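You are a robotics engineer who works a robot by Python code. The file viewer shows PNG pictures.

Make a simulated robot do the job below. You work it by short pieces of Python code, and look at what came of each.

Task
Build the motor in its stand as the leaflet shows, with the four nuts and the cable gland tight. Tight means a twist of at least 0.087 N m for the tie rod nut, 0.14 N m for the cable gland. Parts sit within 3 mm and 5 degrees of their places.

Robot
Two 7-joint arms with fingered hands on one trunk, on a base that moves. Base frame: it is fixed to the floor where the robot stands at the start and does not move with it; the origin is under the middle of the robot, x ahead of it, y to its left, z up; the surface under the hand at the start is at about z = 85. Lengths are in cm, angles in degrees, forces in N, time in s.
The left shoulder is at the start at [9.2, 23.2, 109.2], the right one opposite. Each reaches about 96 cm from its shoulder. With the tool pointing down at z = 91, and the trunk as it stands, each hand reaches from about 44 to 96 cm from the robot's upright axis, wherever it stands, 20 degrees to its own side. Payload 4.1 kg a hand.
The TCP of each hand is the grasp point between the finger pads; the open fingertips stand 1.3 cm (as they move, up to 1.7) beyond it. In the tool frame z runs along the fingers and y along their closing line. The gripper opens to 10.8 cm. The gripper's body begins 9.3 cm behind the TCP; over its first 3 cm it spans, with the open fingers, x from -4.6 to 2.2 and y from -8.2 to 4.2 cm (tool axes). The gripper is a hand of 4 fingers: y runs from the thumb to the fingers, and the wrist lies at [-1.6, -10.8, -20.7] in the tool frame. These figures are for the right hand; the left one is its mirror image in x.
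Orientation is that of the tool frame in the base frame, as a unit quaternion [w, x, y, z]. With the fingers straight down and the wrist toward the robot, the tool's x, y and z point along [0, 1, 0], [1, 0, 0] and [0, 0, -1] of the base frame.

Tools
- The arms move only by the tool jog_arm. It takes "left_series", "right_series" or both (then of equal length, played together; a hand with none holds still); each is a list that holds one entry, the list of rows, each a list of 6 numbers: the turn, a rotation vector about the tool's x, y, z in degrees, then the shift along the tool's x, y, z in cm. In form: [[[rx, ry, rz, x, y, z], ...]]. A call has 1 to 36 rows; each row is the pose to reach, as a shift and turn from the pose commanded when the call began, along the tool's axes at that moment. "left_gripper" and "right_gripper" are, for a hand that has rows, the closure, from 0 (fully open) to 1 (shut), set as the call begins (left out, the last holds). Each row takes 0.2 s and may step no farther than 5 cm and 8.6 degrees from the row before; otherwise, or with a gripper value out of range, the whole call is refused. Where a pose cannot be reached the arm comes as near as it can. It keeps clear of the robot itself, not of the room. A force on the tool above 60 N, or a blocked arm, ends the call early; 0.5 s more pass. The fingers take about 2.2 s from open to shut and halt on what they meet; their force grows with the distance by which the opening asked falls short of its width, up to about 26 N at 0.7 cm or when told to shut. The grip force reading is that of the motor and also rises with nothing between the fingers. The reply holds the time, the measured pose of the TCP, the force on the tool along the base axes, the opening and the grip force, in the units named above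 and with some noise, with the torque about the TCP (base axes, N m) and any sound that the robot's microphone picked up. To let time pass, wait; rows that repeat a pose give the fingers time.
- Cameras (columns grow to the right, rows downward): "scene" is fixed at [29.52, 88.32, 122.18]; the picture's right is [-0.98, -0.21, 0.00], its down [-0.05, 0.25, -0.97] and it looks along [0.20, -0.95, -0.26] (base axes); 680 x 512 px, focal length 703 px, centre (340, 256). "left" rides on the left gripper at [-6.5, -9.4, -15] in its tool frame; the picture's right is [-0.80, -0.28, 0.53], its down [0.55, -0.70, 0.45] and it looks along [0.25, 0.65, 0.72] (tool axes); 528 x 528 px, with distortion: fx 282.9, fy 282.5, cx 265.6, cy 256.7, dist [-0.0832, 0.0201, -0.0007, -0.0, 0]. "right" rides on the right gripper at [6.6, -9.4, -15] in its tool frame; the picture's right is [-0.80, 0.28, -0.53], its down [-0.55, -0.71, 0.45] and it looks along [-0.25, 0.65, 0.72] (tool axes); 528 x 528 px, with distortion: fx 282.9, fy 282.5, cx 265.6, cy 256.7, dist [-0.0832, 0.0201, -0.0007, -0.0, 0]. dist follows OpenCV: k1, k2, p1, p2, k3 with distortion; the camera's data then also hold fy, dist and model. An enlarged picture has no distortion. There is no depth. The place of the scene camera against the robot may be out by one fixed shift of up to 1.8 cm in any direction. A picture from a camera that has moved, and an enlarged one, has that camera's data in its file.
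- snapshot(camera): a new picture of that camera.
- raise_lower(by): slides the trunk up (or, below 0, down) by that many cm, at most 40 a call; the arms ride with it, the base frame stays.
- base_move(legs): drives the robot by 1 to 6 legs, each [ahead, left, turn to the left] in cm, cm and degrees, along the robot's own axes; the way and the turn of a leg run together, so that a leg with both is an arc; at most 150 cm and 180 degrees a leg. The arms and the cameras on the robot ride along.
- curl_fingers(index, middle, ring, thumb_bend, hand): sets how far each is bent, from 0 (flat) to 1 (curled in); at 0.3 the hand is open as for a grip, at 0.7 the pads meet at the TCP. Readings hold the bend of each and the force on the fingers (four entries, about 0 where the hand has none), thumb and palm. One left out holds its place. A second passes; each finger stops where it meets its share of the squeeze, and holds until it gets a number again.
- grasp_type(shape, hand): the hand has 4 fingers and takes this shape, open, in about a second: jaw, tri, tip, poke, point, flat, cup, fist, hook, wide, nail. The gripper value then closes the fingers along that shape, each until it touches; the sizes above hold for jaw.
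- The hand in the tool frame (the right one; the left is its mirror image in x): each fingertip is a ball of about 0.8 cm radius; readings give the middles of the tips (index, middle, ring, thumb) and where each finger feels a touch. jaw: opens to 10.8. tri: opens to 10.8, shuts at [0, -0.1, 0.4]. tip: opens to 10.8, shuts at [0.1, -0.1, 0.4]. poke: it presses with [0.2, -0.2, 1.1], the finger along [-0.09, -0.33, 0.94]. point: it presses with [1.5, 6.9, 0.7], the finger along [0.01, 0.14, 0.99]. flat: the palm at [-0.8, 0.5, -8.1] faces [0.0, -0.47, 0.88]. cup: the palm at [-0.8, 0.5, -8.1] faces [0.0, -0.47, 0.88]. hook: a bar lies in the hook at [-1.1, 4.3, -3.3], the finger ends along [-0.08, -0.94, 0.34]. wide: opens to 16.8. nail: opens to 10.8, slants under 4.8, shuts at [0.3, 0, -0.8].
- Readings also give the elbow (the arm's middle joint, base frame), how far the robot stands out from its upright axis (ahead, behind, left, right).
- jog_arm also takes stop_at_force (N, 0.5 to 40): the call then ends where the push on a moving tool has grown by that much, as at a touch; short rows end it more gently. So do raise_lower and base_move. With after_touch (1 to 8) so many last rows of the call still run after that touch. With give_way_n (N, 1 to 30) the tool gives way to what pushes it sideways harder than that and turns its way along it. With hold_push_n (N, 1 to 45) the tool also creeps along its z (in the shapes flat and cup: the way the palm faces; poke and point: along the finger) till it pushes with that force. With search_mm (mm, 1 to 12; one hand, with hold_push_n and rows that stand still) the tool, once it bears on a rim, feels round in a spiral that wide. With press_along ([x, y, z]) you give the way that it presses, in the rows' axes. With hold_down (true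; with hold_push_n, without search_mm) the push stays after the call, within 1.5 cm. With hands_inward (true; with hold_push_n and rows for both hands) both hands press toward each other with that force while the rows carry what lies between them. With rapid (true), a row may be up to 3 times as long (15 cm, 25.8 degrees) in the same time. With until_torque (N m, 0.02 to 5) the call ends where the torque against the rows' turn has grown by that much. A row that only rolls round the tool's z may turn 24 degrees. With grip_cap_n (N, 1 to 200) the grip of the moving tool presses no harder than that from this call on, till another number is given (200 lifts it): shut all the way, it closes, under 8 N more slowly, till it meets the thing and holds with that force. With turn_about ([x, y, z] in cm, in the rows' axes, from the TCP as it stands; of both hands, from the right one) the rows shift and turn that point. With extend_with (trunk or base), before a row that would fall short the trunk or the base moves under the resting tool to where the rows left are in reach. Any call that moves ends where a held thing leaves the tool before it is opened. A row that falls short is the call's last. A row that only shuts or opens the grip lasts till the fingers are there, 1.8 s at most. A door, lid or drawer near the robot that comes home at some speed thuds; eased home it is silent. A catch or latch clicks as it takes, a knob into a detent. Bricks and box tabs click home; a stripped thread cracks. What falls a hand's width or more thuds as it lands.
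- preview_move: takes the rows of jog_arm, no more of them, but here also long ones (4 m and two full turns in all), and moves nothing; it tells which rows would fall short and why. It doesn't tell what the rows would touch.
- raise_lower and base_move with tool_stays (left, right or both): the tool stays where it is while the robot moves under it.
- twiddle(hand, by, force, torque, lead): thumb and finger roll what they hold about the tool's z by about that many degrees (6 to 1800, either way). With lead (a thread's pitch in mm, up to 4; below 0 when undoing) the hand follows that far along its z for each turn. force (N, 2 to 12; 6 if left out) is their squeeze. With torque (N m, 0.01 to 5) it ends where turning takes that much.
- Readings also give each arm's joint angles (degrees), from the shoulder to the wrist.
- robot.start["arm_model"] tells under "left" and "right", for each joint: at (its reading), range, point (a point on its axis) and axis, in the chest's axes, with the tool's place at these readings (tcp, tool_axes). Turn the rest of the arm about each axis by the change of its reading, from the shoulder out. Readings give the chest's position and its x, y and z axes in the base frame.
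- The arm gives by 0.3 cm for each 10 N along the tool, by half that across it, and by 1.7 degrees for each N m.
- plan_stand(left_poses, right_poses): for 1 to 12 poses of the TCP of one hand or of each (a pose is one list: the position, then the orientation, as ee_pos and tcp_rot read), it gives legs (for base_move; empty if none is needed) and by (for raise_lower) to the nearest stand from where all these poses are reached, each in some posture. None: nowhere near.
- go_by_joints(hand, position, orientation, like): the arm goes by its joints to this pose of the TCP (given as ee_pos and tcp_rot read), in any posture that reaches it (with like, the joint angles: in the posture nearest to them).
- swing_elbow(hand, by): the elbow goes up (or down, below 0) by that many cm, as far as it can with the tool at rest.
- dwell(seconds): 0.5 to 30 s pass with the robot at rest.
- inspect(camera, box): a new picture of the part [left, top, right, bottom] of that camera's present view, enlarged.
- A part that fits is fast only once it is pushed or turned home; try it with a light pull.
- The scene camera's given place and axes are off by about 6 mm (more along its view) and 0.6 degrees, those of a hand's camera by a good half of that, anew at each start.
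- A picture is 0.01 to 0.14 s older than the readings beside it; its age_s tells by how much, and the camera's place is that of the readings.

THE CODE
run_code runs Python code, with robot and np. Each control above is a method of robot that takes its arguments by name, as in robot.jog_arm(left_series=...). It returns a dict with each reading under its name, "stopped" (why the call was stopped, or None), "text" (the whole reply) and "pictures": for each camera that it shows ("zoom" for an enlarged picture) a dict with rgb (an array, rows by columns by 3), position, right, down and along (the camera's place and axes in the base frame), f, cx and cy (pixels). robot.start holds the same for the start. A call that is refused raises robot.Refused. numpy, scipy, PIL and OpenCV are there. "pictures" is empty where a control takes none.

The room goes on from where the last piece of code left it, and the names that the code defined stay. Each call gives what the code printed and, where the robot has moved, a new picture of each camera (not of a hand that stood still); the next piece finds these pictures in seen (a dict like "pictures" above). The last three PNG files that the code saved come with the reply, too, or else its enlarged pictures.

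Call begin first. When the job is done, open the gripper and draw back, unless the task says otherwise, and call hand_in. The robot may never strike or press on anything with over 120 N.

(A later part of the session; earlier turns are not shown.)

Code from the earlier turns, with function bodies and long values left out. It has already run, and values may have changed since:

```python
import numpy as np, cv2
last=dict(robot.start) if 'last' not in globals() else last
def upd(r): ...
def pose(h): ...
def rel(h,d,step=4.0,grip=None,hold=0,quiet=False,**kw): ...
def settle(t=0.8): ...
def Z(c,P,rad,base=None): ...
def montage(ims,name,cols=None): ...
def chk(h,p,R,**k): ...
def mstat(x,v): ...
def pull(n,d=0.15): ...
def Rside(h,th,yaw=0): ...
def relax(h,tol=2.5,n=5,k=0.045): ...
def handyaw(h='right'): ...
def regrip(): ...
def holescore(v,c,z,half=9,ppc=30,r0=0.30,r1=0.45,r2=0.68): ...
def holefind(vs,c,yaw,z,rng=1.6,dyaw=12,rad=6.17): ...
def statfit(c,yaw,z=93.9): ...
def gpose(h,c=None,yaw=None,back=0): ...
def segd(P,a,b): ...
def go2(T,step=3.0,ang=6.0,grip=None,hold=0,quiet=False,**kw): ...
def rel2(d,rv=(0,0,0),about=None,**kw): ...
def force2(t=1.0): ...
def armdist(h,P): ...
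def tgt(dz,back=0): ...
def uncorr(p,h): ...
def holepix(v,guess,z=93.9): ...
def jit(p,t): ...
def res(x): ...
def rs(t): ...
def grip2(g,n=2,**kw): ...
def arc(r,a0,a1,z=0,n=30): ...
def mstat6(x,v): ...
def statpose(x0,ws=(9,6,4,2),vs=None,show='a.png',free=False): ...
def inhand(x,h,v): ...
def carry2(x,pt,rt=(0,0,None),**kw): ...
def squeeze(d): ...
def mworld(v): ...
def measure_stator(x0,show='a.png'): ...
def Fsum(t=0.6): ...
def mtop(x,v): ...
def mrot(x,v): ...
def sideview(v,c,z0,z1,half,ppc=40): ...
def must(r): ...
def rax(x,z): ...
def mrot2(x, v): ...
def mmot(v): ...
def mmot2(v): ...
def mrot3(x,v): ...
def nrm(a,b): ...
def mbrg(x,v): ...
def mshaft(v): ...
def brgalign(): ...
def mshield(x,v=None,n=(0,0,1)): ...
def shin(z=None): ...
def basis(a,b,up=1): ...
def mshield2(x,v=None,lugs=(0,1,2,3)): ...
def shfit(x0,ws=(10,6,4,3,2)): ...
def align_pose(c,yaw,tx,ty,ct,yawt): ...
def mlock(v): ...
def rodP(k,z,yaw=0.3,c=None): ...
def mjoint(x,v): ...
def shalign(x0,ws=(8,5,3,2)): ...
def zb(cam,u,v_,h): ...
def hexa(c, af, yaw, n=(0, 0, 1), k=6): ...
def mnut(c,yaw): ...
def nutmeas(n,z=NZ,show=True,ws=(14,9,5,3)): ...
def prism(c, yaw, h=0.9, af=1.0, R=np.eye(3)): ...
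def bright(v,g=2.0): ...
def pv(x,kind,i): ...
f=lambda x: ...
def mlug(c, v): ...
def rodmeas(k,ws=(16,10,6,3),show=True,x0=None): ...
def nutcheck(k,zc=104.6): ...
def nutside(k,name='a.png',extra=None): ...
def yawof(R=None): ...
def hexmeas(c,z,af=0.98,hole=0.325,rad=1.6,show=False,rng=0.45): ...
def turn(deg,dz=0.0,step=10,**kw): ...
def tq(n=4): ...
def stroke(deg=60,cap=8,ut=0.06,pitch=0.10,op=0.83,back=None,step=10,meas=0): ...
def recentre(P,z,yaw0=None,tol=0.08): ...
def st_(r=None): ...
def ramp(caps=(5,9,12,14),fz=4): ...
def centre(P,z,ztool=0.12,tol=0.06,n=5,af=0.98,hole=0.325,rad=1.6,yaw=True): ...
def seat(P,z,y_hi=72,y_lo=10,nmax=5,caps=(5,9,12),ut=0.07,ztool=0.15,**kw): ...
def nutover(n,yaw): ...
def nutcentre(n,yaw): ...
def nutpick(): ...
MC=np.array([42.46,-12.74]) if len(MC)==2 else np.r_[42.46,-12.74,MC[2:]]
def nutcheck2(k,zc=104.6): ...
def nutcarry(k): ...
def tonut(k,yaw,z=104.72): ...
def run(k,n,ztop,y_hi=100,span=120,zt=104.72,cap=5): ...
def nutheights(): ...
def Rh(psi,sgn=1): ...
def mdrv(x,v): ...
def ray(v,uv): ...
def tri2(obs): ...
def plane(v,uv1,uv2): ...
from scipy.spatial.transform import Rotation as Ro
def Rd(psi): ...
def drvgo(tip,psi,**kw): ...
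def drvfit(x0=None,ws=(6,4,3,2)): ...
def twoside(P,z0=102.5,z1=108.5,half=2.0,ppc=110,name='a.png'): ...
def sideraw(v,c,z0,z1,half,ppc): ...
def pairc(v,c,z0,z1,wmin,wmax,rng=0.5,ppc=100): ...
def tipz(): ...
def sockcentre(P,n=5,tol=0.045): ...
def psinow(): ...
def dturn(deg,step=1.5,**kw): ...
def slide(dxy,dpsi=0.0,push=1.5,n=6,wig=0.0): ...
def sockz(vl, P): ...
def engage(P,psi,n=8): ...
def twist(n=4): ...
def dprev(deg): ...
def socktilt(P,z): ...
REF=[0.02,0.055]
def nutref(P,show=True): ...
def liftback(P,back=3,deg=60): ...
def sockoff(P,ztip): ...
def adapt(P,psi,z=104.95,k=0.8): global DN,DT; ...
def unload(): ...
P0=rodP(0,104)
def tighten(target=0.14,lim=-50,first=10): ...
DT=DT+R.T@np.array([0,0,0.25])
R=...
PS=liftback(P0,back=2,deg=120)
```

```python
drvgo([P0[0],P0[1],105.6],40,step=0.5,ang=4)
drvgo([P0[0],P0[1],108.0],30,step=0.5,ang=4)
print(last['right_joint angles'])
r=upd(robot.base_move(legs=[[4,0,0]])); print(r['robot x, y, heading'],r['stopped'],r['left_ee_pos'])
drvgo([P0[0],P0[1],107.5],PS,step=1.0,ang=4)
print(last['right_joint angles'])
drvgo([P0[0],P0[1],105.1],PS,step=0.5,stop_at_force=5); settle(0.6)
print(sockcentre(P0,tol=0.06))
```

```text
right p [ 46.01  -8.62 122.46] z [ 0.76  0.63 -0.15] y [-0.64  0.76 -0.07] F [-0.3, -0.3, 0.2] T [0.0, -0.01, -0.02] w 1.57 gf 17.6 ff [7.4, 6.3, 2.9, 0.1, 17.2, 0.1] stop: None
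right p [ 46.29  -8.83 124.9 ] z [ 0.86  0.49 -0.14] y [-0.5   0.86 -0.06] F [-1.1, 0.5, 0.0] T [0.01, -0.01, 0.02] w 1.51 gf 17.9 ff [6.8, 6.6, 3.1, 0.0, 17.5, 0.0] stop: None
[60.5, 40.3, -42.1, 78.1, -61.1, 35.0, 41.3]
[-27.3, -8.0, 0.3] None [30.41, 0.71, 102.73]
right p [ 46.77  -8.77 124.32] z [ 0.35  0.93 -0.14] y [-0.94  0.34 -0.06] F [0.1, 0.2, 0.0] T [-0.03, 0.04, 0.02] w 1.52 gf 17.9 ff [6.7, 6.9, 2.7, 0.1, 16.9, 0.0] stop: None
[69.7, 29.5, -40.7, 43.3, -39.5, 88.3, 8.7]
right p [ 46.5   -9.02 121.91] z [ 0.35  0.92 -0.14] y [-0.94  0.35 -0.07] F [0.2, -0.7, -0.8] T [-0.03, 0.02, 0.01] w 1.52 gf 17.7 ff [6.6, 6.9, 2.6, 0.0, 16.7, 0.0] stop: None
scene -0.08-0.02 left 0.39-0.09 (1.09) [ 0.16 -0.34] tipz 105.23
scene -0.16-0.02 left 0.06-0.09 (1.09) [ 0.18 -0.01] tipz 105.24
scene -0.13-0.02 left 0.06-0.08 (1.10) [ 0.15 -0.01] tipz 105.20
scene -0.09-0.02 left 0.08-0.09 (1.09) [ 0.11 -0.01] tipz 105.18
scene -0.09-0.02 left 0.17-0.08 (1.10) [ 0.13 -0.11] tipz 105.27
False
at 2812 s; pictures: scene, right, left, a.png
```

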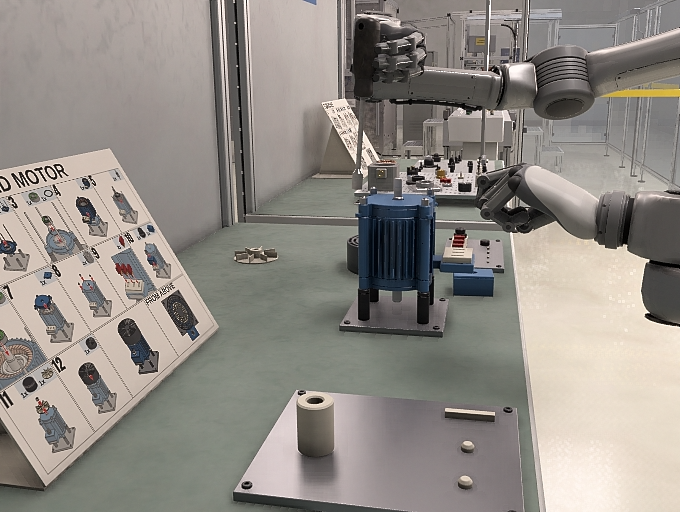

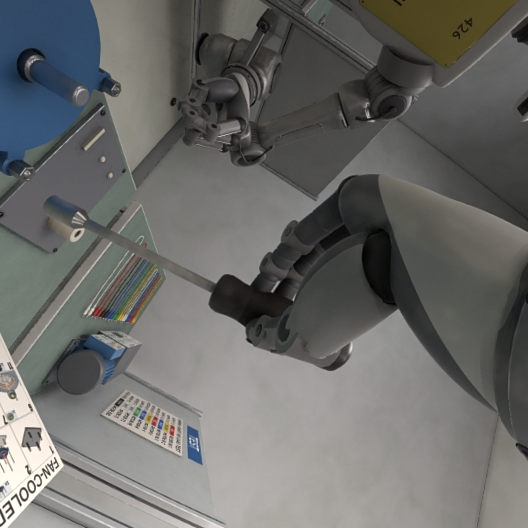

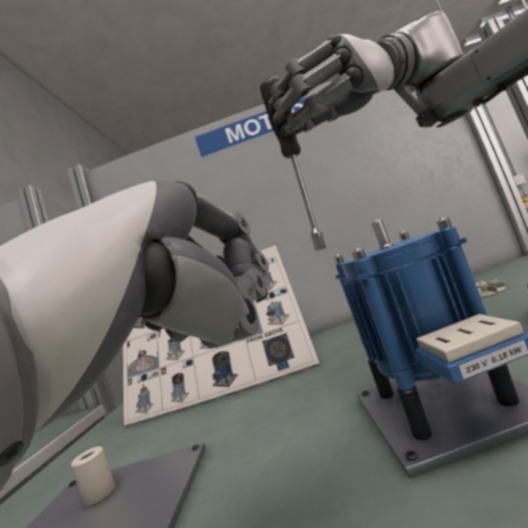

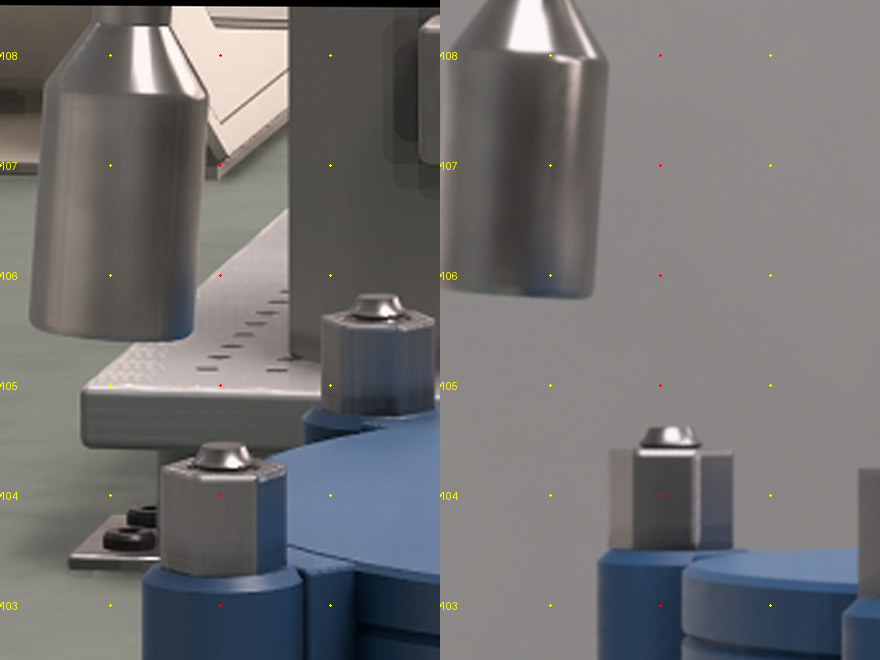

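```python
def drvpose(tipguess,zlo=0.4,rng=0.6,show='c.png'):
    P=np.array(tipguess[:2]); z=tipguess[2]; out=[]; ims=[]
    for cam in ('scene','left'):
        v=Z(cam,[P[0],P[1],z+5.5],7.5); ims.append(sideview(v,P,z-2.5,z+13,2.5,50))
        a,wa,e=pairc(v,P,z+0.4,z+1.7,1.42,1.54,rng=rng)
        bs=[]
        for h in (3.5,5.5,7.5,9.5):
            b,wb,_=pairc(v,P,z+h,z+h+0.6,0.62,0.76,rng=1.3); bs.append((h+0.3,b))
        bs=np.array(bs); k=np.polyfit(bs[:,0],bs[:,1],1); out.append((a,k,e[:2])); print(cam,a,bs[:,1],k)
    montage(ims,show)
    E=np.array([o[2] for o in out]); n=np.linalg.solve(E,[o[1][0] for o in out]); c=P+np.linalg.solve(E,[o[1][1] for o in out])
    n=np.r_[n,1]; n/=np.linalg.norm(n); return np.r_[c,z],n
tip,n=drvpose([47.57,-7.08,105.6]); p,R=pose('right'); dt=R.T@(tip-p); dn=R.T@n
print(tip,n,dt,dn,'axis at x=0',dt-dn*dt[0]/dn[0])
for k in ['right_gripper_width','right_grip_force','right_bend','right_finger forces','right_fingertips','right_touch']: print(k,last[k])
v1=Z('scene',p+[0,0,0],8); v2=Z('right',p+[0,0,-1],7); v3=Z('left',p,8)
montage([v1['rgb'],v2['rgb'],v3['rgb']],'b.png',3)
```

```text
scene 0.1399999999999999 [ 0.36  0.48  0.61 -0.93] [-0.19  1.4 ]
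left -0.1100000000000001 [0.06 0.15 0.28 0.42] [ 0.06 -0.18]
[ 46.06  -6.63 105.6 ] [ 0.2  -0.09  0.97] [15.77  1.61  3.94] [-0.95 -0.29 -0.15] axis at x=0 [ 0.   -3.17  1.36]
right_gripper_width 1.7
right_grip_force 18.3
right_bend [0.68, 0.65, 0.65, 0.61]
right_finger forces [6.5, 7.1, 2.8, 0.0, 16.6, 0.0]
right_fingertips [[0.78, 1.25, 0.4], [-0.93, 1.5, 0.38], [-2.77, 1.49, 0.03], [-0.13, -1.94, 0.22]]
right_touch [[0.74, 1.0, 0.5], [-0.84, 1.26, 0.42], [-2.68, 1.36, -0.04], [-0.11, -1.68, 0.28]]
at 2812 s; pictures: c.png, b.png
```

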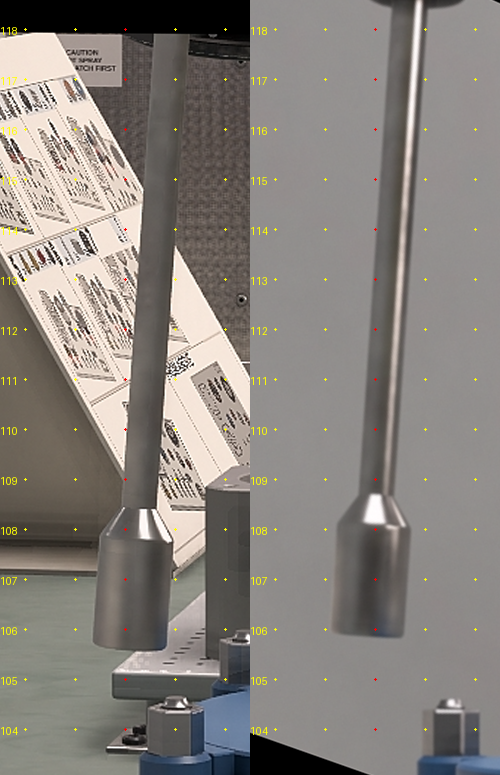

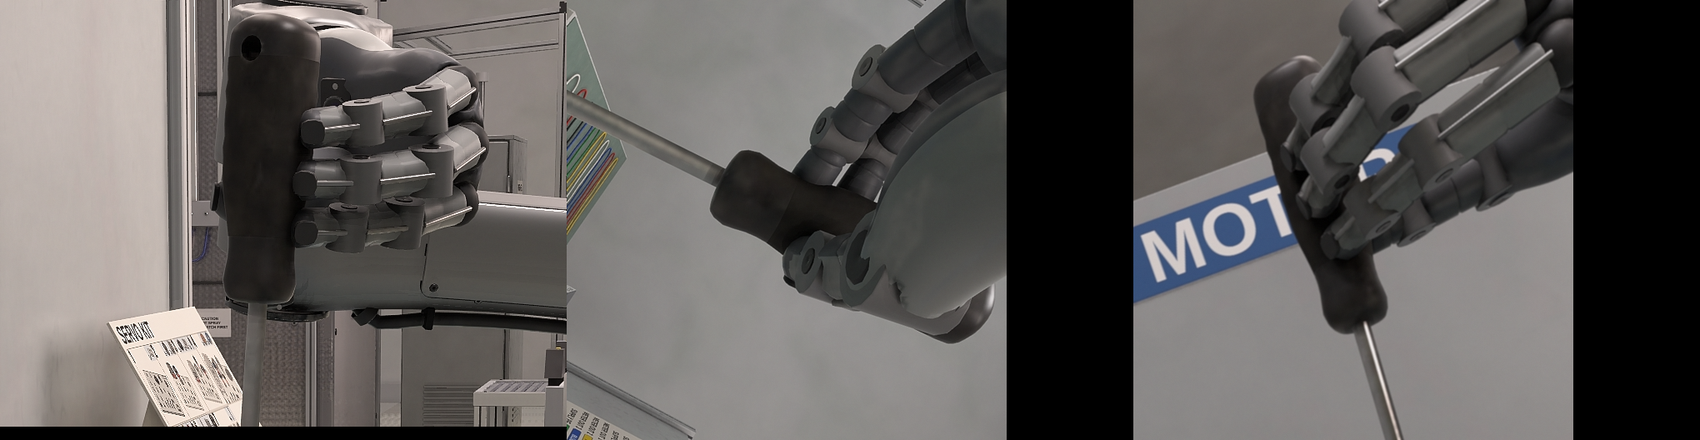

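```python
def drvpose(tipguess,zlo=0.4,rng=0.6,show='c.png',lref=0.0):
    P=np.array(tipguess[:2]); z=tipguess[2]; out=[]; ims=[]
    for cam in ('scene','left'):
        v=Z(cam,[P[0],P[1],z+5.5],7.5); ims.append(sideview(v,P,z-2.5,z+13,2.5,50))
        a,wa,e=pairc(v,P,z+0.4,z+1.7,1.42,1.54,rng=rng)
        bs=[(1.05,a)]
        for h in (3.3,4.5,5.7,6.9,8.1,9.3):
            b,wb,_=pairc(v,P,z+h,z+h+0.6,0.62,0.76,rng=1.3); bs.append((h+0.3,b))
        bs=np.array(bs); sl=np.median([(bs[j,1]-bs[i,1])/(bs[j,0]-bs[i,0]) for i in range(7) for j in range(i+1,7)])
        res=bs[:,1]-sl*bs[:,0]; ok=abs(res-np.median(res))<0.08
        k=np.polyfit(bs[ok,0],bs[ok,1],1); k[1]-=(0.02 if cam=='scene' else lref); out.append((a,k,e[:2])); print(cam,bs[:,1],ok.sum(),np.round(k,3))
    montage(ims,show)
    E=np.array([o[2] for o in out]); n=np.linalg.solve(E,[o[1][0] for o in out]); c=P+np.linalg.solve(E,[o[1][1] for o in out])
    n=np.r_[n,1]; n/=np.linalg.norm(n); return np.r_[c,z],n
tip,n=drvpose([47.57,-7.08,105.5],lref=0.09); p,R=pose('right'); dt=R.T@(tip-p); dn=R.T@n
print(tip,n,dt,dn*100,'axis at x=0',dt-dn*dt[0]/dn[0])
```

```text
scene [0.14 0.98 0.38 0.48 0.56 0.65 0.  ] 5 [0.07 0.04]
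left [-0.11  0.04  0.07  0.16  0.24  0.32  0.4 ] 7 [ 0.06 -0.28]
[ 47.47  -6.78 105.5 ] [-0.06 -0.05  1.  ] [15.91  0.23  4.32] [-97.75  -2.39 -20.98] axis at x=0 [ 0.   -0.15  0.91]
at 2812 s; pictures: c.png
```

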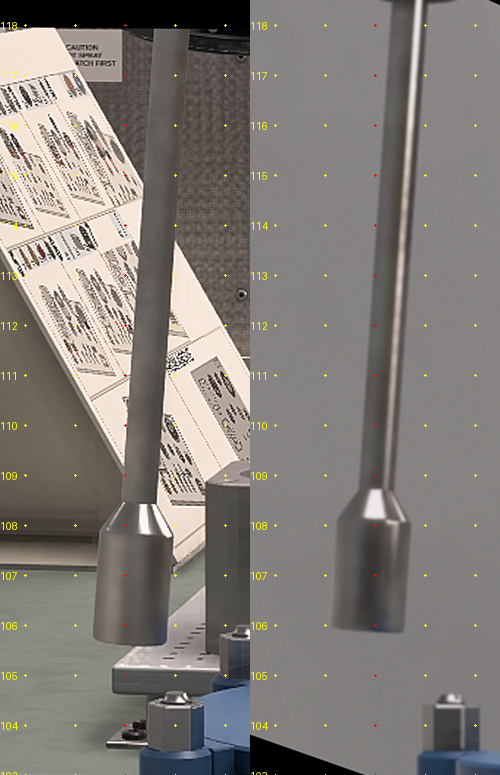

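```python
DT=dt.copy(); DN=dn.copy()
drvgo([P0[0],P0[1],105.0],68,step=0.5,ang=2,grip_cap_n=10); settle(0.5)
print(last['right_gripper_width'],last['right_finger forces'],last['right_fingertips'])
d=sockoff(P0,tipz()+0.15)
```

```text
right p [ 46.21  -9.3  121.53] z [ 0.36  0.91 -0.21] y [-0.93  0.36 -0.02] F [0.0, -0.4, -0.6] T [-0.01, 0.01, 0.02] w 1.76 gf 10.4 ff [3.2, 4.0, 2.1, 0.0, 9.7, 0.0] stop: None
1.68 [3.2, 3.7, 2.4, 0.0, 9.5, 0.1] [[0.89, 1.19, 0.42], [-0.93, 1.5, 0.38], [-2.77, 1.49, 0.03], [-0.13, -1.94, 0.22]]
scene -0.06-0.02 left 0.03-0.09 (1.09) [0.07 0.05] tipz 105.22
at 2814 s; pictures: scene, right, a.png
```

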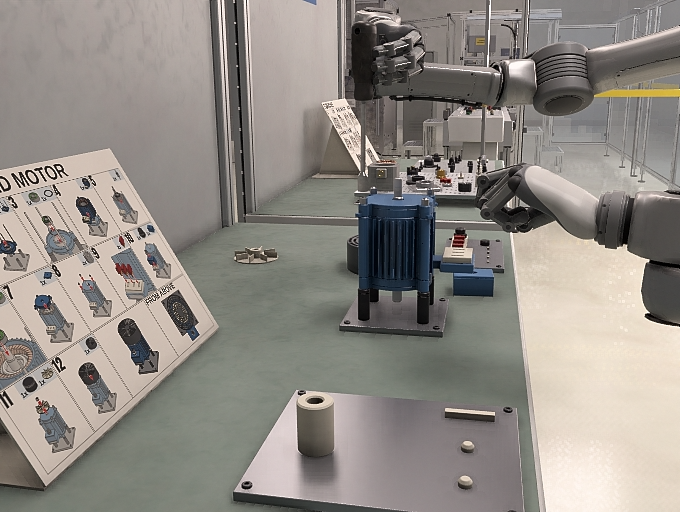

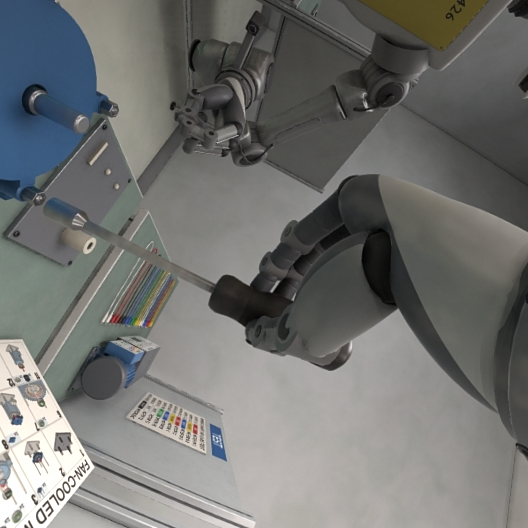

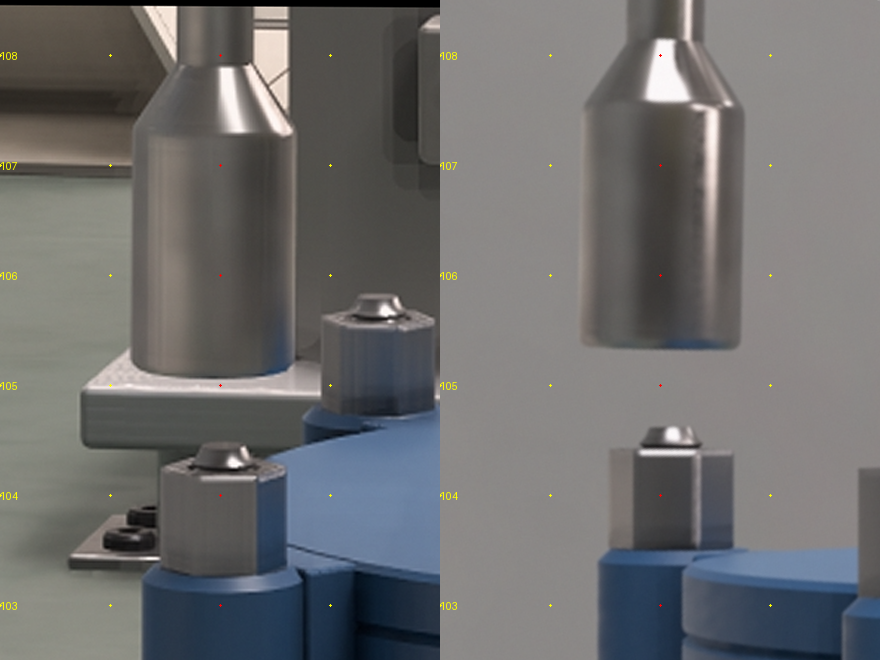

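```python
print(engage(P0,68,n=6), tipz(), psinow())
print(last['right_gripper_width'],last['right_finger forces'],last['right_fingertips'])
```

```text
scene -0.06-0.02 left 0.03-0.09 (1.09) [0.07 0.05] tipz 105.22
   psi 68.1 tipz 104.88 [-0.2, -0.2, -1.2] None
scene -0.01-0.02 left 0.07-0.09 (1.09) [0.03 0.01] tipz 105.03
   psi 67.9 tipz 104.47 [0.1, -0.4, -0.7] None
scene -0.01-0.02 left 0.08-0.08 (1.10) [0.02 0.01] tipz 104.62
   psi 67.8 tipz 104.22 [-0.6, -0.5, 0.3] None
scene 0.04-0.02 left 0.07-0.08 (1.10) [-0.03  0.02] tipz 104.37
   psi 68.2 tipz 104.11 [1.2, 0.3, 1.6] None
scene 0.06-0.02 left 0.07-0.07 (1.11) [-0.04  0.01] tipz 104.26
   psi 67.7 tipz 104.13 [-0.2, -0.7, -0.5] None
scene 0.04-0.02 left 0.09-0.09 (1.11) [-0.03  0.01] tipz 104.28
   psi 68.3 tipz 104.13 [0.1, -0.9, -1.2] None
False 104.12840628098175 68.34071849710664
1.79 [3.2, 4.0, 1.7, 0.1, 8.9, 0.0] [[0.88, 1.2, 0.4], [-0.9, 1.62, 0.42], [-2.71, 1.55, 0.01], [-0.13, -1.94, 0.22]]
at 2824 s; pictures: scene, right, a.png
```

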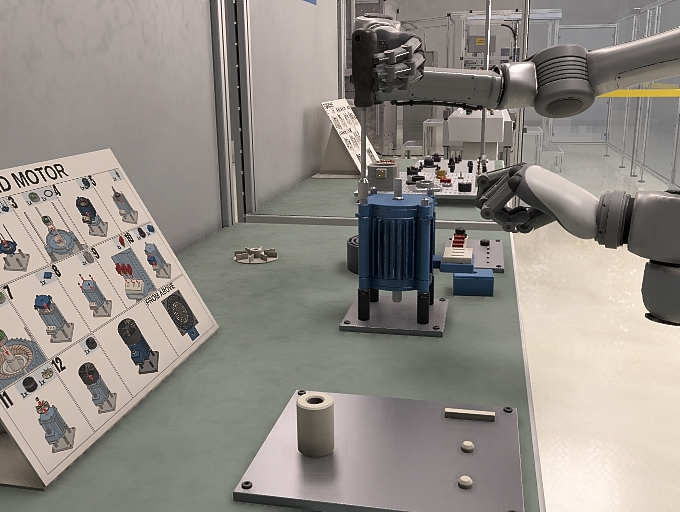

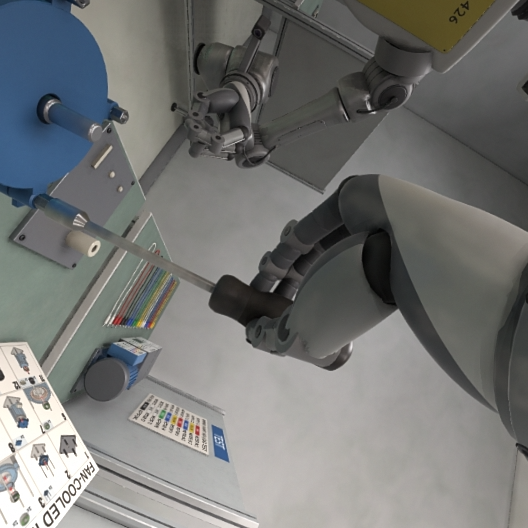

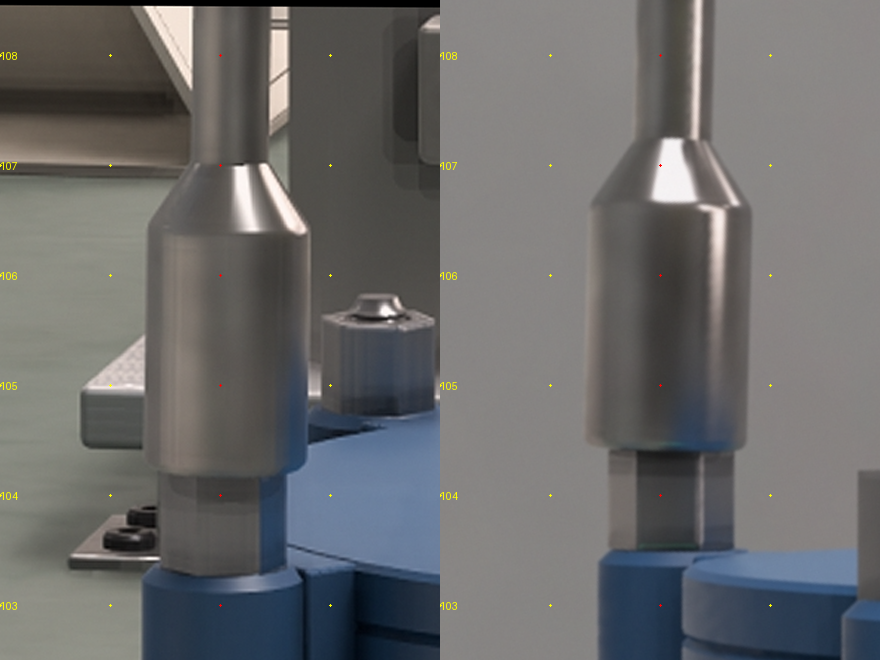

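```python
for ps in (63,58,53,48):
    d=sockoff(P0,tipz()+0.15)
    r=slide(-d*0.9,dpsi=psinow()-ps,push=1.3,wig=0); print('   psi %.1f tipz %.2f'%(psinow(),tipz()),r['right_wrist_force'],r['stopped'])
    if tipz()<103.9: break
sockoff(P0,tipz()+0.15)
print(last['right_gripper_width'],last['right_finger forces'],last['right_fingertips'])
```

```text
scene -0.02-0.02 left 0.05-0.07 (1.10) [0.04 0.02] tipz 104.28
   psi 63.0 tipz 104.21 [-0.2, -0.2, 0.4] None
scene -0.05--0.01 left 0.07-0.09 (1.11) [0.05 0.01] tipz 104.36
   psi 57.8 tipz 104.22 [0.2, 0.1, 0.2] None
scene -0.06--0.01 left 0.10-0.09 (1.11) [ 0.06 -0.02] tipz 104.37
   psi 53.2 tipz 104.06 [0.6, 0.0, 0.3] None
scene -0.06--0.01 left 0.10-0.09 (1.11) [ 0.07 -0.02] tipz 104.21
   psi 48.0 tipz 104.14 [-1.3, -0.3, 0.0] None
scene -0.09--0.01 left -0.02-0.09 (1.10) [0.07 0.1 ] tipz 104.29
1.79 [2.7, 3.9, 2.0, 0.1, 8.9, 0.0] [[0.88, 1.2, 0.4], [-0.9, 1.62, 0.42], [-2.71, 1.55, 0.01], [-0.13, -1.94, 0.22]]
at 2831 s; pictures: scene, right, a.png
```

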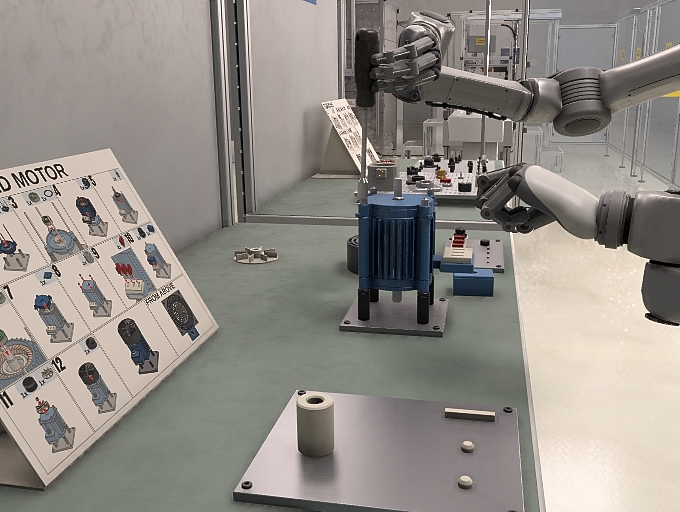

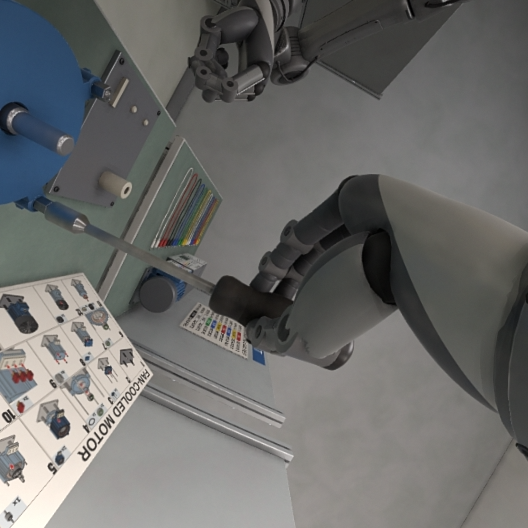

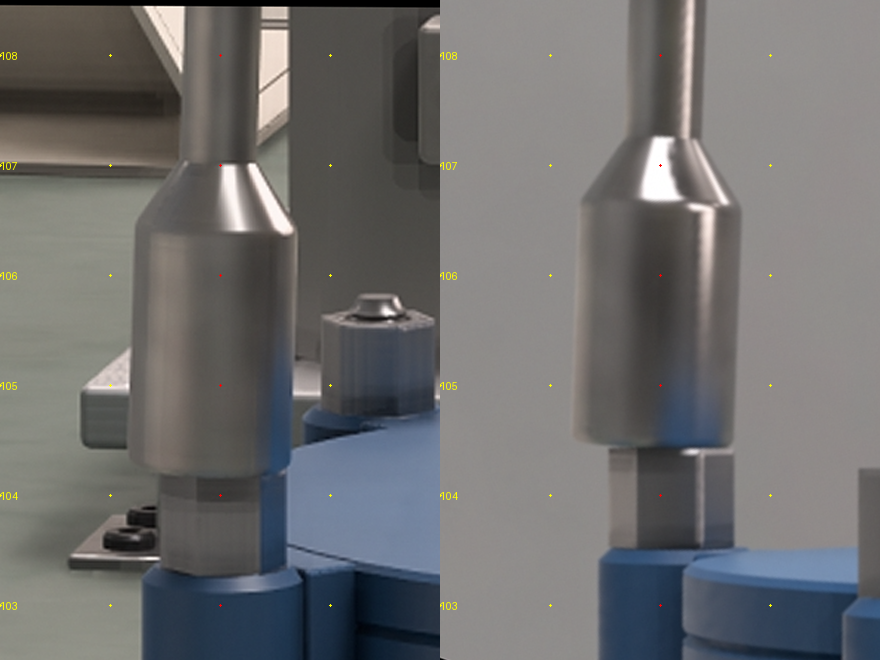

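```python
rel('right',[0,0,0.9],step=0.3,quiet=True)
drvgo([P0[0],P0[1],105.1],17,step=0.5,ang=4,quiet=True); settle(0.5)
def remodel(P,lref=None):
    global DT,DN
    sockoff(P,max(tipz()+0.15,104.5)); p,R=pose('right'); g=p+R@DT
    tip,n=drvpose(g+[0,0,0.15],lref=REF[1],rng=0.9); tip[2]-=0.15
    DT=R.T@(tip-p); DN=R.T@n; print('DT',DT,'DN',DN*100,'axis at x=0',DT-DN*DT[0]/DN[0])
remodel(P0)
drvgo([P0[0],P0[1],104.9],17,step=0.3,ang=2,quiet=True); settle(0.5)
sockoff(P0,tipz()+0.15)
print(last['right_gripper_width'],last['right_finger forces'],last['right_fingertips'])
```

```text
scene -0.10-0.02 left -0.17-0.10 (1.11) [0.07 0.26] tipz 105.16
code234:11: RankWarning: Polyfit may be poorly conditioned
  k=np.polyfit(bs[ok,0],bs[ok,1],1); k[1]-=(0.02 if cam=='scene' else lref); out.append((a,k,e[:2])); print(cam,bs[:,1],ok.sum(),np.round(k,3))
scene [-0.63  0.17 -0.49 -0.43 -1.07 -0.33 -1.02] 1 [-0.05 -0.27]
left [-0.09 -0.11 -0.08 -0.04 -0.02  0.01  0.04] 6 [ 0.03 -0.3 ]
DT [15.84  0.41  4.6 ] DN [-98.3   -7.52 -16.76] axis at x=0 [ 0.  -0.8  1.9]
scene -0.11-0.02 left 0.17-0.09 (1.11) [ 0.15 -0.11] tipz 105.12
1.79 [2.9, 4.1, 1.8, 0.0, 8.8, 0.0] [[0.88, 1.2, 0.4], [-0.9, 1.62, 0.42], [-2.71, 1.55, 0.01], [-0.13, -1.94, 0.22]]
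at 2837 s; pictures: scene, right, c.png, a.png
```

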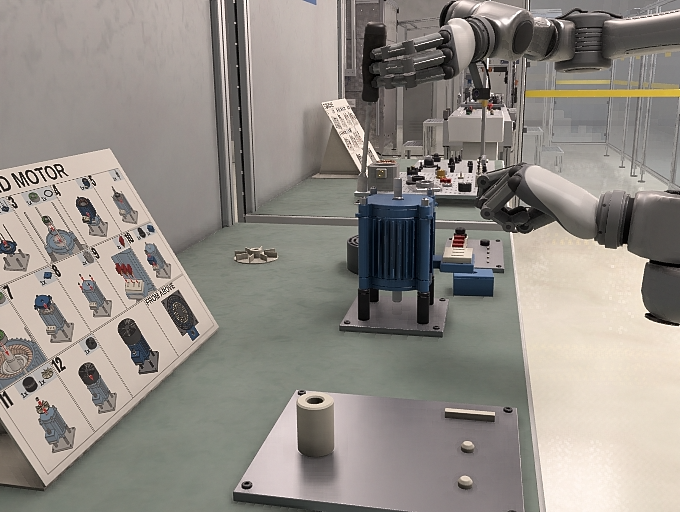

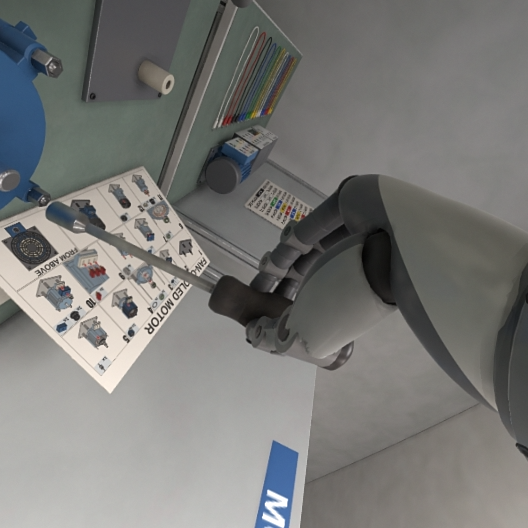

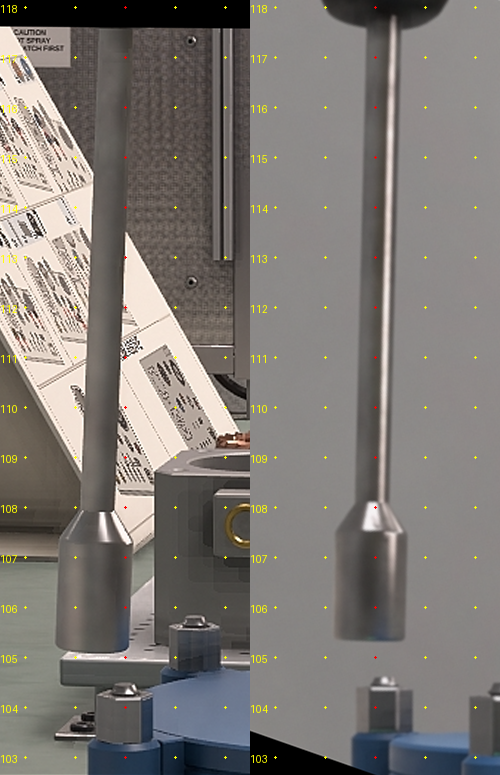

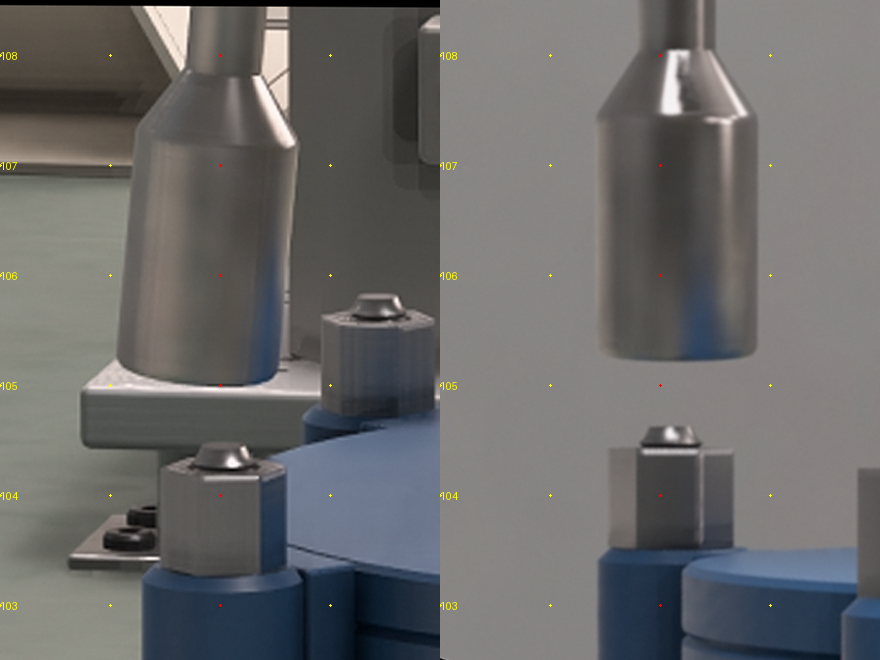

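```python
import cv2
from scipy.ndimage import gaussian_filter, map_coordinates
def pj(v,P):
    d=np.asarray(P,float)-np.array(v['position']); z=d@np.array(v['along'])
    return np.stack([v['cx']+v['f']*(d@np.array(v['right']))/z, v['cy']+v['f']*(d@np.array(v['down']))/z],-1)
def strip(v,P,z0,z1,half,ppc):
    d=np.array(P[:2])-np.array(v['position'][:2]); d/=np.linalg.norm(d); e=np.array([d[1],-d[0],0])
    s=np.arange(-half,half+1e-6,1/ppc); z=np.arange(z0,z1,1/ppc*2)
    X=np.array([P[0],P[1],0])+s[None,:,None]*e+z[:,None,None]*np.array([0,0,1.])
    uv=pj(v,X).astype(np.float32); return cv2.remap(v['rgb'].astype(np.float32),uv[...,0],uv[...,1],cv2.INTER_LINEAR),s,z,e
def drvpose(tipguess,rng=1.5,show='c.png',lref=0.0,top=10.5):
    P=np.array(tipguess[:2]); z=tipguess[2]; out=[]; ims=[]
    for cam in ('scene','left'):
        v=Z(cam,[P[0],P[1],z+5.5],7.5); ims.append(sideview(v,P,z-2.5,z+13,2.5,50))
        im,s,zz,e=strip(v,P,z,z+top,3.0,50); g=np.linalg.norm(gaussian_filter(im,(1,1.2,0),order=(0,1,0)),axis=2); g=np.minimum(g,np.percentile(g,92))
        h=zz-z; rad=np.where(h<2.0,0.735,0.34); use=((h>0.4)&(h<1.8))|(h>3.2); ii=np.nonzero(use)[0]; best=(-1,)
        offs=np.arange(-rng,rng,0.01)
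        for sl in np.arange(-0.11,0.11,0.002):
            c=offs[:,None]+sl*h[ii][None,:]; sc=0
            for sg in (-1,1): sc=sc+np.sqrt(map_coordinates(g,[np.broadcast_to(ii,c.shape),(c+sg*rad[ii]+3.0)*50],order=1).mean(1))
            j=sc.argmax()
            if sc[j]>best[0]: best=(sc[j],offs[j],sl)
        print(cam,np.round(best,3)); out.append((best[1]-(0.03 if cam=='scene' else lref+0.01),best[2],e[:2]))
    montage(ims,show)
    E=np.array([o[2] for o in out]); n=np.linalg.solve(E,[o[1] for o in out]); c=P+np.linalg.solve(E,[o[0] for o in out])
    n=np.r_[n,1]; n/=np.linalg.norm(n); return np.r_[c,z],n
def remodel(P):
    global DT,DN
    p,R=pose('right'); g=p+R@DT
    tip,n=drvpose([P[0],P[1],g[2]+0.15],lref=REF[1]); tip[2]-=0.15
    DT=R.T@(tip-p); DN=R.T@n; print('tip',tip,n*100,'DT',DT,'DN',DN*100,'axis at x=0',DT-DN*DT[0]/DN[0])
remodel(P0)
```

```text
scene [ 8.   -0.23  0.09]
left [ 4.17  0.18 -0.  ]
tip [ 47.08  -8.5  104.97] [-9.33  2.38 99.54] DT [15.78  0.24  5.02] DN [-96.79  -2.51 -25.  ] axis at x=0 [ 0.   -0.17  0.94]
at 2837 s; pictures: c.png
```

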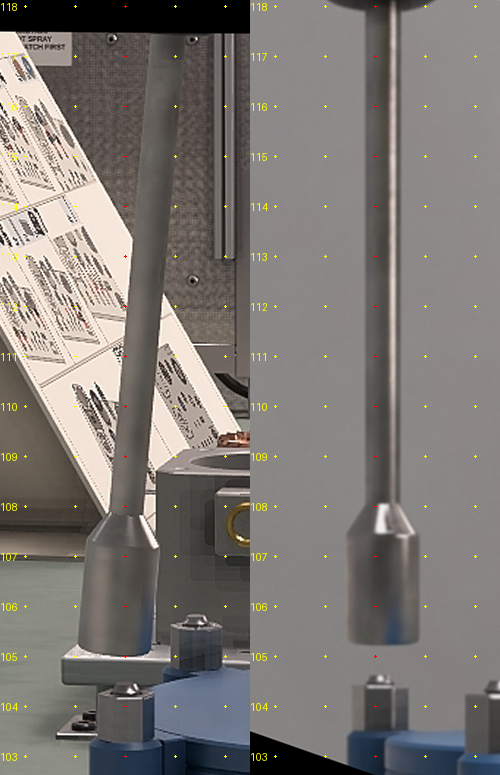

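```python
drvgo([P0[0],P0[1],104.8],17,step=0.3,ang=2,quiet=True); settle(0.5)
print(engage(P0,17,n=5), tipz(), psinow())
print(last['right_gripper_width'],last['right_finger forces'],last['right_fingertips'])
```

```text
scene -0.27-0.02 left -0.22-0.09 (1.11) [0.24 0.27] tipz 104.99
   psi 16.9 tipz 104.47 [-0.3, -0.1, -0.4] None
scene 0.00-0.02 left -0.02-0.07 (1.12) [-0.   0.1] tipz 104.62
   psi 17.0 tipz 104.02 [-0.1, 1.4, -0.4] None
scene 0.01-0.02 left 0.48-0.08 (1.11) [ 0.08 -0.42] tipz 104.17
   psi 16.8 tipz 104.10 [-0.1, 0.4, -1.1] None
scene 0.14-0.02 left -0.50-0.04 (1.11) [-0.24  0.6 ] tipz 104.25
   psi 16.8 tipz 104.12 [0.5, 0.6, -1.2] None
scene -0.15-0.02 left 0.30-0.03 (1.11) [ 0.23 -0.32] tipz 104.27
   psi 16.8 tipz 104.12 [-0.2, -0.1, -1.4] None
False 104.11612731220376 16.806546106989316
1.5 [2.8, 3.6, 2.8, 0.0, 9.8, 0.0] [[1.01, 1.16, 0.42], [-0.99, 1.61, 0.53], [-2.84, 1.64, 0.16], [-0.12, -1.84, 0.31]]
at 2845 s; pictures: scene, right, a.png
```

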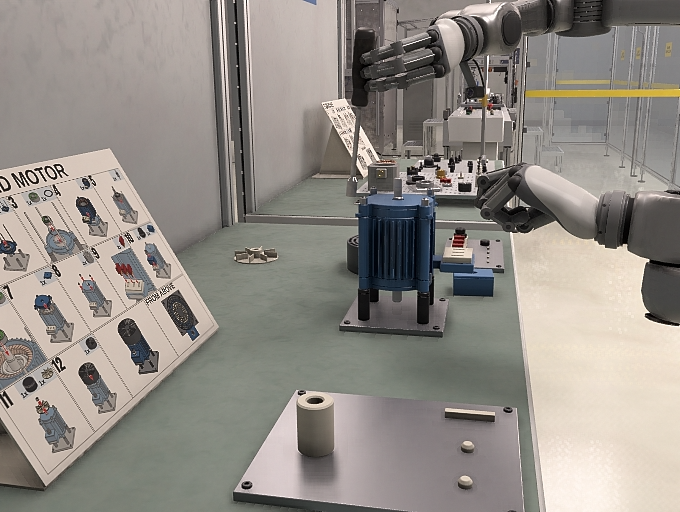

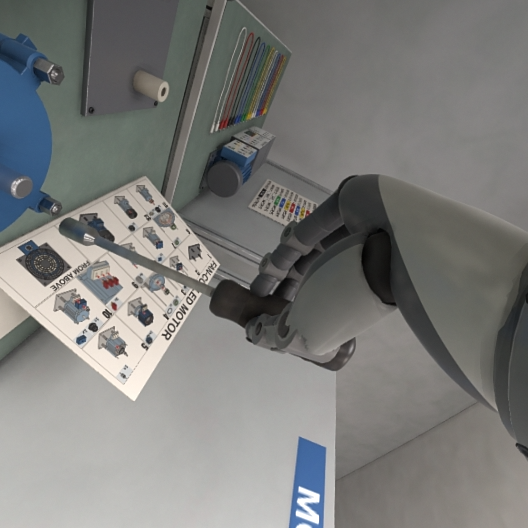

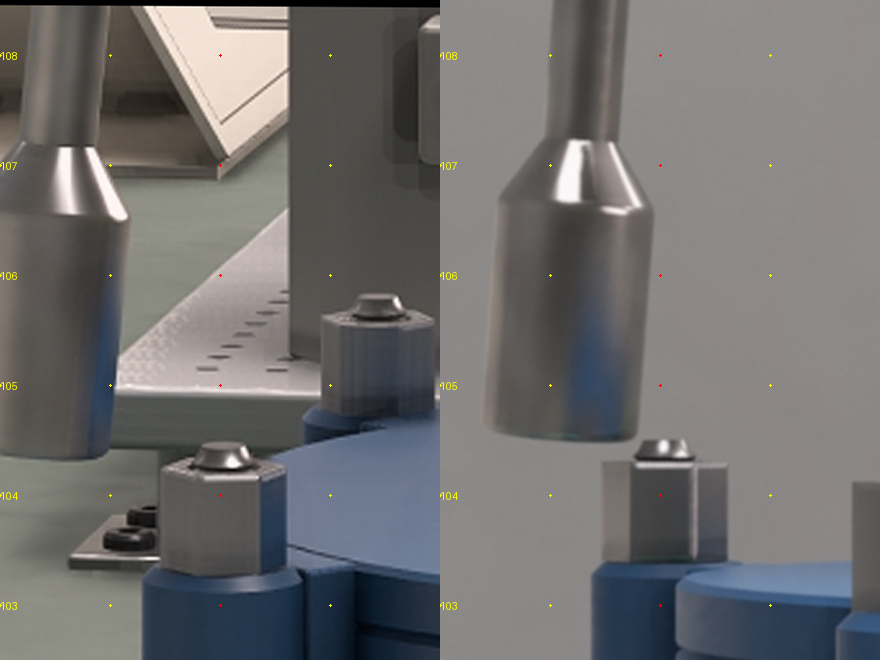

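```python
tip,n=drvpose([48.3,-7.7,104.35],lref=0.04); p,R=pose('right'); dt=R.T@(tip-p); dn=R.T@n
print(tip,n,dt,dn*100,'axis at x=0',dt-dn*dt[0]/dn[0]); print(p,R)
def pathrows(h,poses):
    p0,R0=pose(h); return [[float(a) for a in list(np.degrees(Ro.from_matrix(R0.T@Rn).as_rotvec()))+list(R0.T@(np.array(pn)-p0))] for pn,Rn in poses]
def Rshank(n,az=-50):
    x=-np.array(n); z=np.array([np.cos(np.radians(az)),np.sin(np.radians(az)),0]); z-=x*(z@x); z/=np.linalg.norm(z); return np.c_[x,np.cross(z,x),z]
RL=Rshank(n); G=tip+n*(112-tip[2])/n[2]; print(G,RL)
pl,Rl=pose('left'); rv=Ro.from_matrix(Rl.T@RL).as_rotvec(); ang=np.degrees(np.linalg.norm(rv)); N=int(np.ceil(ang/8.2)); print(ang,N)
pre=G-RL[:,2]*3.5
poses=[]
for i in range(1,N+1):
    f=i/N; pn=pl+(pre-pl)*np.array([f**1.3,f**1.5,min(1,f*1.6)]); poses.append((pn,Rl@Ro.from_rotvec(rv*f).as_matrix()))
box=np.array([[x,y,z] for x in (-2.5,5.1) for y in (-7,4.2) for z in (-14,-9)]+[[0.7,-6.5,0.5],[-0.9,6.8,1],[2.8,6.8,1],[-6.5,-9.4,-15]])
for pn,Rn in poses:
    W=pn+box@Rn.T; rr=np.linalg.norm(W[:,:2]-MC[:2],axis=1); low=W[:,2]<107.5
    print(pn,'min r of low pts',rr[low].min() if low.any() else None,'cam',W[-1])
print(robot.preview_move(left_series=[pathrows('left',poses+[(G,RL)])])['text'][:600])
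```

```text
scene [ 8.15 -0.18  0.1 ]
left [4.32 0.01 0.07]
[ 48.51  -7.7  104.35] [-0.09 -0.06  0.99] [15.08  0.85  6.76] [-93.73  -4.82 -34.52] axis at x=0 [0.   0.07 1.21]
[ 45.96  -9.01 120.65] [[-0.23 -0.29  0.93]
 [-0.09  0.96  0.28]
 [-0.97 -0.02 -0.25]]
[ 47.82  -8.13 112.  ] [[ 0.09  0.76  0.64]
 [ 0.06  0.64 -0.77]
 [-0.99  0.11  0.01]]
72.2353391145032 9
[ 31.3    0.47 104.31] min r of low pts 19.368809864045936 cam [ 12.71  -0.61 107.27]
[ 32.57   0.06 105.96] min r of low pts 17.79300543666412 cam [ 14.07  -0.43 109.58]
[ 34.06  -0.48 107.61] min r of low pts 15.998021494701558 cam [ 15.68  -0.3  111.8 ]
[ 35.71  -1.12 109.26] min r of low pts 14.046667864611084 cam [ 17.46  -0.2  113.92]
[ 37.48  -1.85 110.92] min r of low pts 11.975951918983803 cam [ 19.39  -0.13 115.93]
[ 39.37  -2.65 111.95] min r of low pts 19.995099498515014 cam [ 21.44  -0.1  117.21]
[ 41.35  -3.52 111.95] min r of low pts 17.612236756318843 cam [ 23.6   -0.11 117.33]
[ 43.42  -4.45 111.95] min r of low pts 15.114904778344126 cam [ 25.86  -0.18 117.32]
[ 45.57  -5.45 111.95] min r of low pts 12.525492440757303 cam [ 28.2   -0.31 117.2 ]
every row is in reach
left fingertips at the last pose, as now bent (base frame): [[46.9, -6.0, 112.8], [43.4, -3.7, 110.7], [43.0, -3.3, 109.1], [47.4, -3.5, 113.2]]
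at 2845 s; pictures: scene, c.png
```

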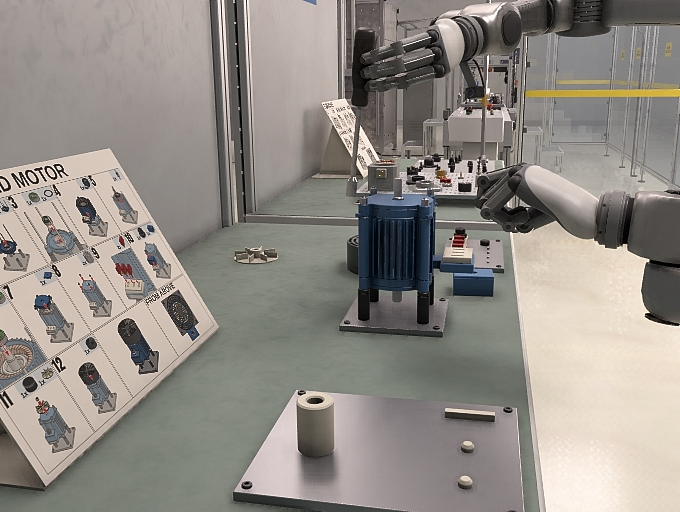

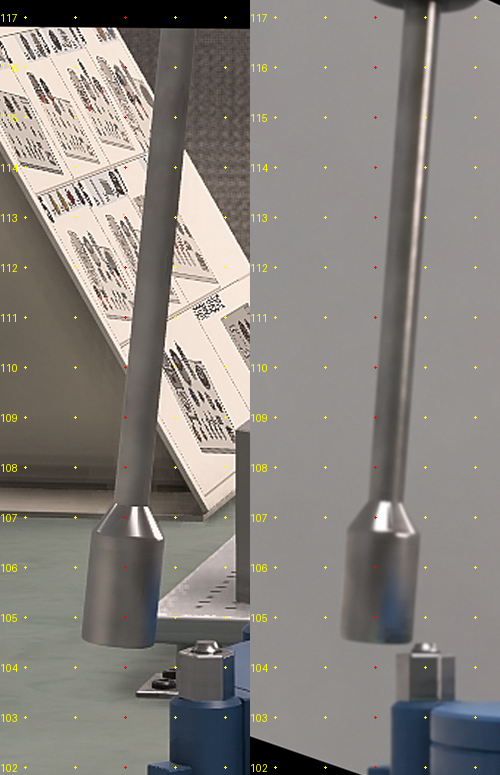

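```python
G2=G+RL[:,2]*0.3+RL[:,1]*0.3
poses2=[(pn+(G2-G)*(i+1)/N,Rn) for i,(pn,Rn) in enumerate(poses)]+[(G2,RL)]
rows=pathrows('left',poses2)
r=upd(robot.grasp_type(shape='jaw',hand='left')); print(r['clock'],r['right_fingertips'])
r=upd(robot.jog_arm(left_series=[rows],right_series=[[[0.]*6 for _ in rows]],left_gripper=0.66,grip_cap_n=6))
print(r['text'])
p,R=pose('left')
v1=Z('scene',p+[0,0,1],10); v2=Z('left',p,7); v3=Z('right',p,7)
montage([v1['rgb'],v2['rgb'],v3['rgb']],'b.png',3)
```

```text
2846.1 [[1.01, 1.16, 0.42], [-0.99, 1.61, 0.53], [-2.84, 1.64, 0.16], [0.02, -1.93, 0.34]]
clock: 2849.4
left_ee_pos: [48.25, -8.07, 111.76]
left_tcp_rot: [0.663, 0.329, 0.618, -0.265]
left_wrist_force: [0.7, -0.4, 0.3]
left_torque: [-0.01, 0.02, -0.01]
left_gripper_width: 3.69
left_grip_force: 0.0
left_shape: jaw
left_bend: [0.56, 0.56, 0.57, 0.56]
left_finger forces: [0.1, 0.1, 0.0, 0.0, 0.0, 0.0]
left_fingertips: [[-0.88, 2.57, 0.44], [0.86, 2.52, 0.44], [2.68, 2.61, 0.02], [0.21, -2.73, 0.29]]
left_joint angles: [28.8, 10.4, -32.7, 89.6, -46.5, -30.9, 152.1]
left_elbow: [1.23, 19.24, 96.79]
right_ee_pos: [45.76, -8.84, 120.63]
right_tcp_rot: [0.608, -0.123, 0.78, 0.083]
right_wrist_force: [1.2, 0.1, -0.5]
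right_torque: [-0.01, -0.01, -0.04]
right_gripper_width: 1.64
right_grip_force: 5.8
right_shape: jaw
right_bend: [0.68, 0.63, 0.64, 0.63]
right_finger forces: [0.9, 2.6, 2.4, 0.0, 6.3, 0.0]
right_fingertips: [[0.8, 1.19, 0.41], [-0.99, 1.61, 0.53], [-2.84, 1.64, 0.16], [-0.09, -1.77, 0.23]]
right_touch: [[0.51, 1.09, 1.01], [-0.97, 1.38, 0.58], [-2.81, 1.37, 0.08], [-0.11, -1.53, 0.26]]
right_joint angles: [83.2, 56.4, -82.9, 94.8, -83.3, 1.1, 95.6]
right_elbow: [13.59, -53.3, 133.49]
left joints allow a turn about the tool's z of: [10.0, -130.0]
right joints allow a turn about the tool's z of: [230.0, -200.0]
trunk travel left (down, up): [-79.3, 14.7]
robot x, y, heading: [-27.31, -8.0, 0.3]
stands out: [79.5, 28.9, 34.8, 53.1]
chest position: [-26.73, -8.27, 128.6]
chest axes: [[1.0, 0.0017, -0.0045], [-0.0017, 1.0, 0.0005], [0.0045, -0.0005, 1.0]]
stops so far: 1, the hardest at 72 N
at 2849 s; pictures: scene, left, b.png
```

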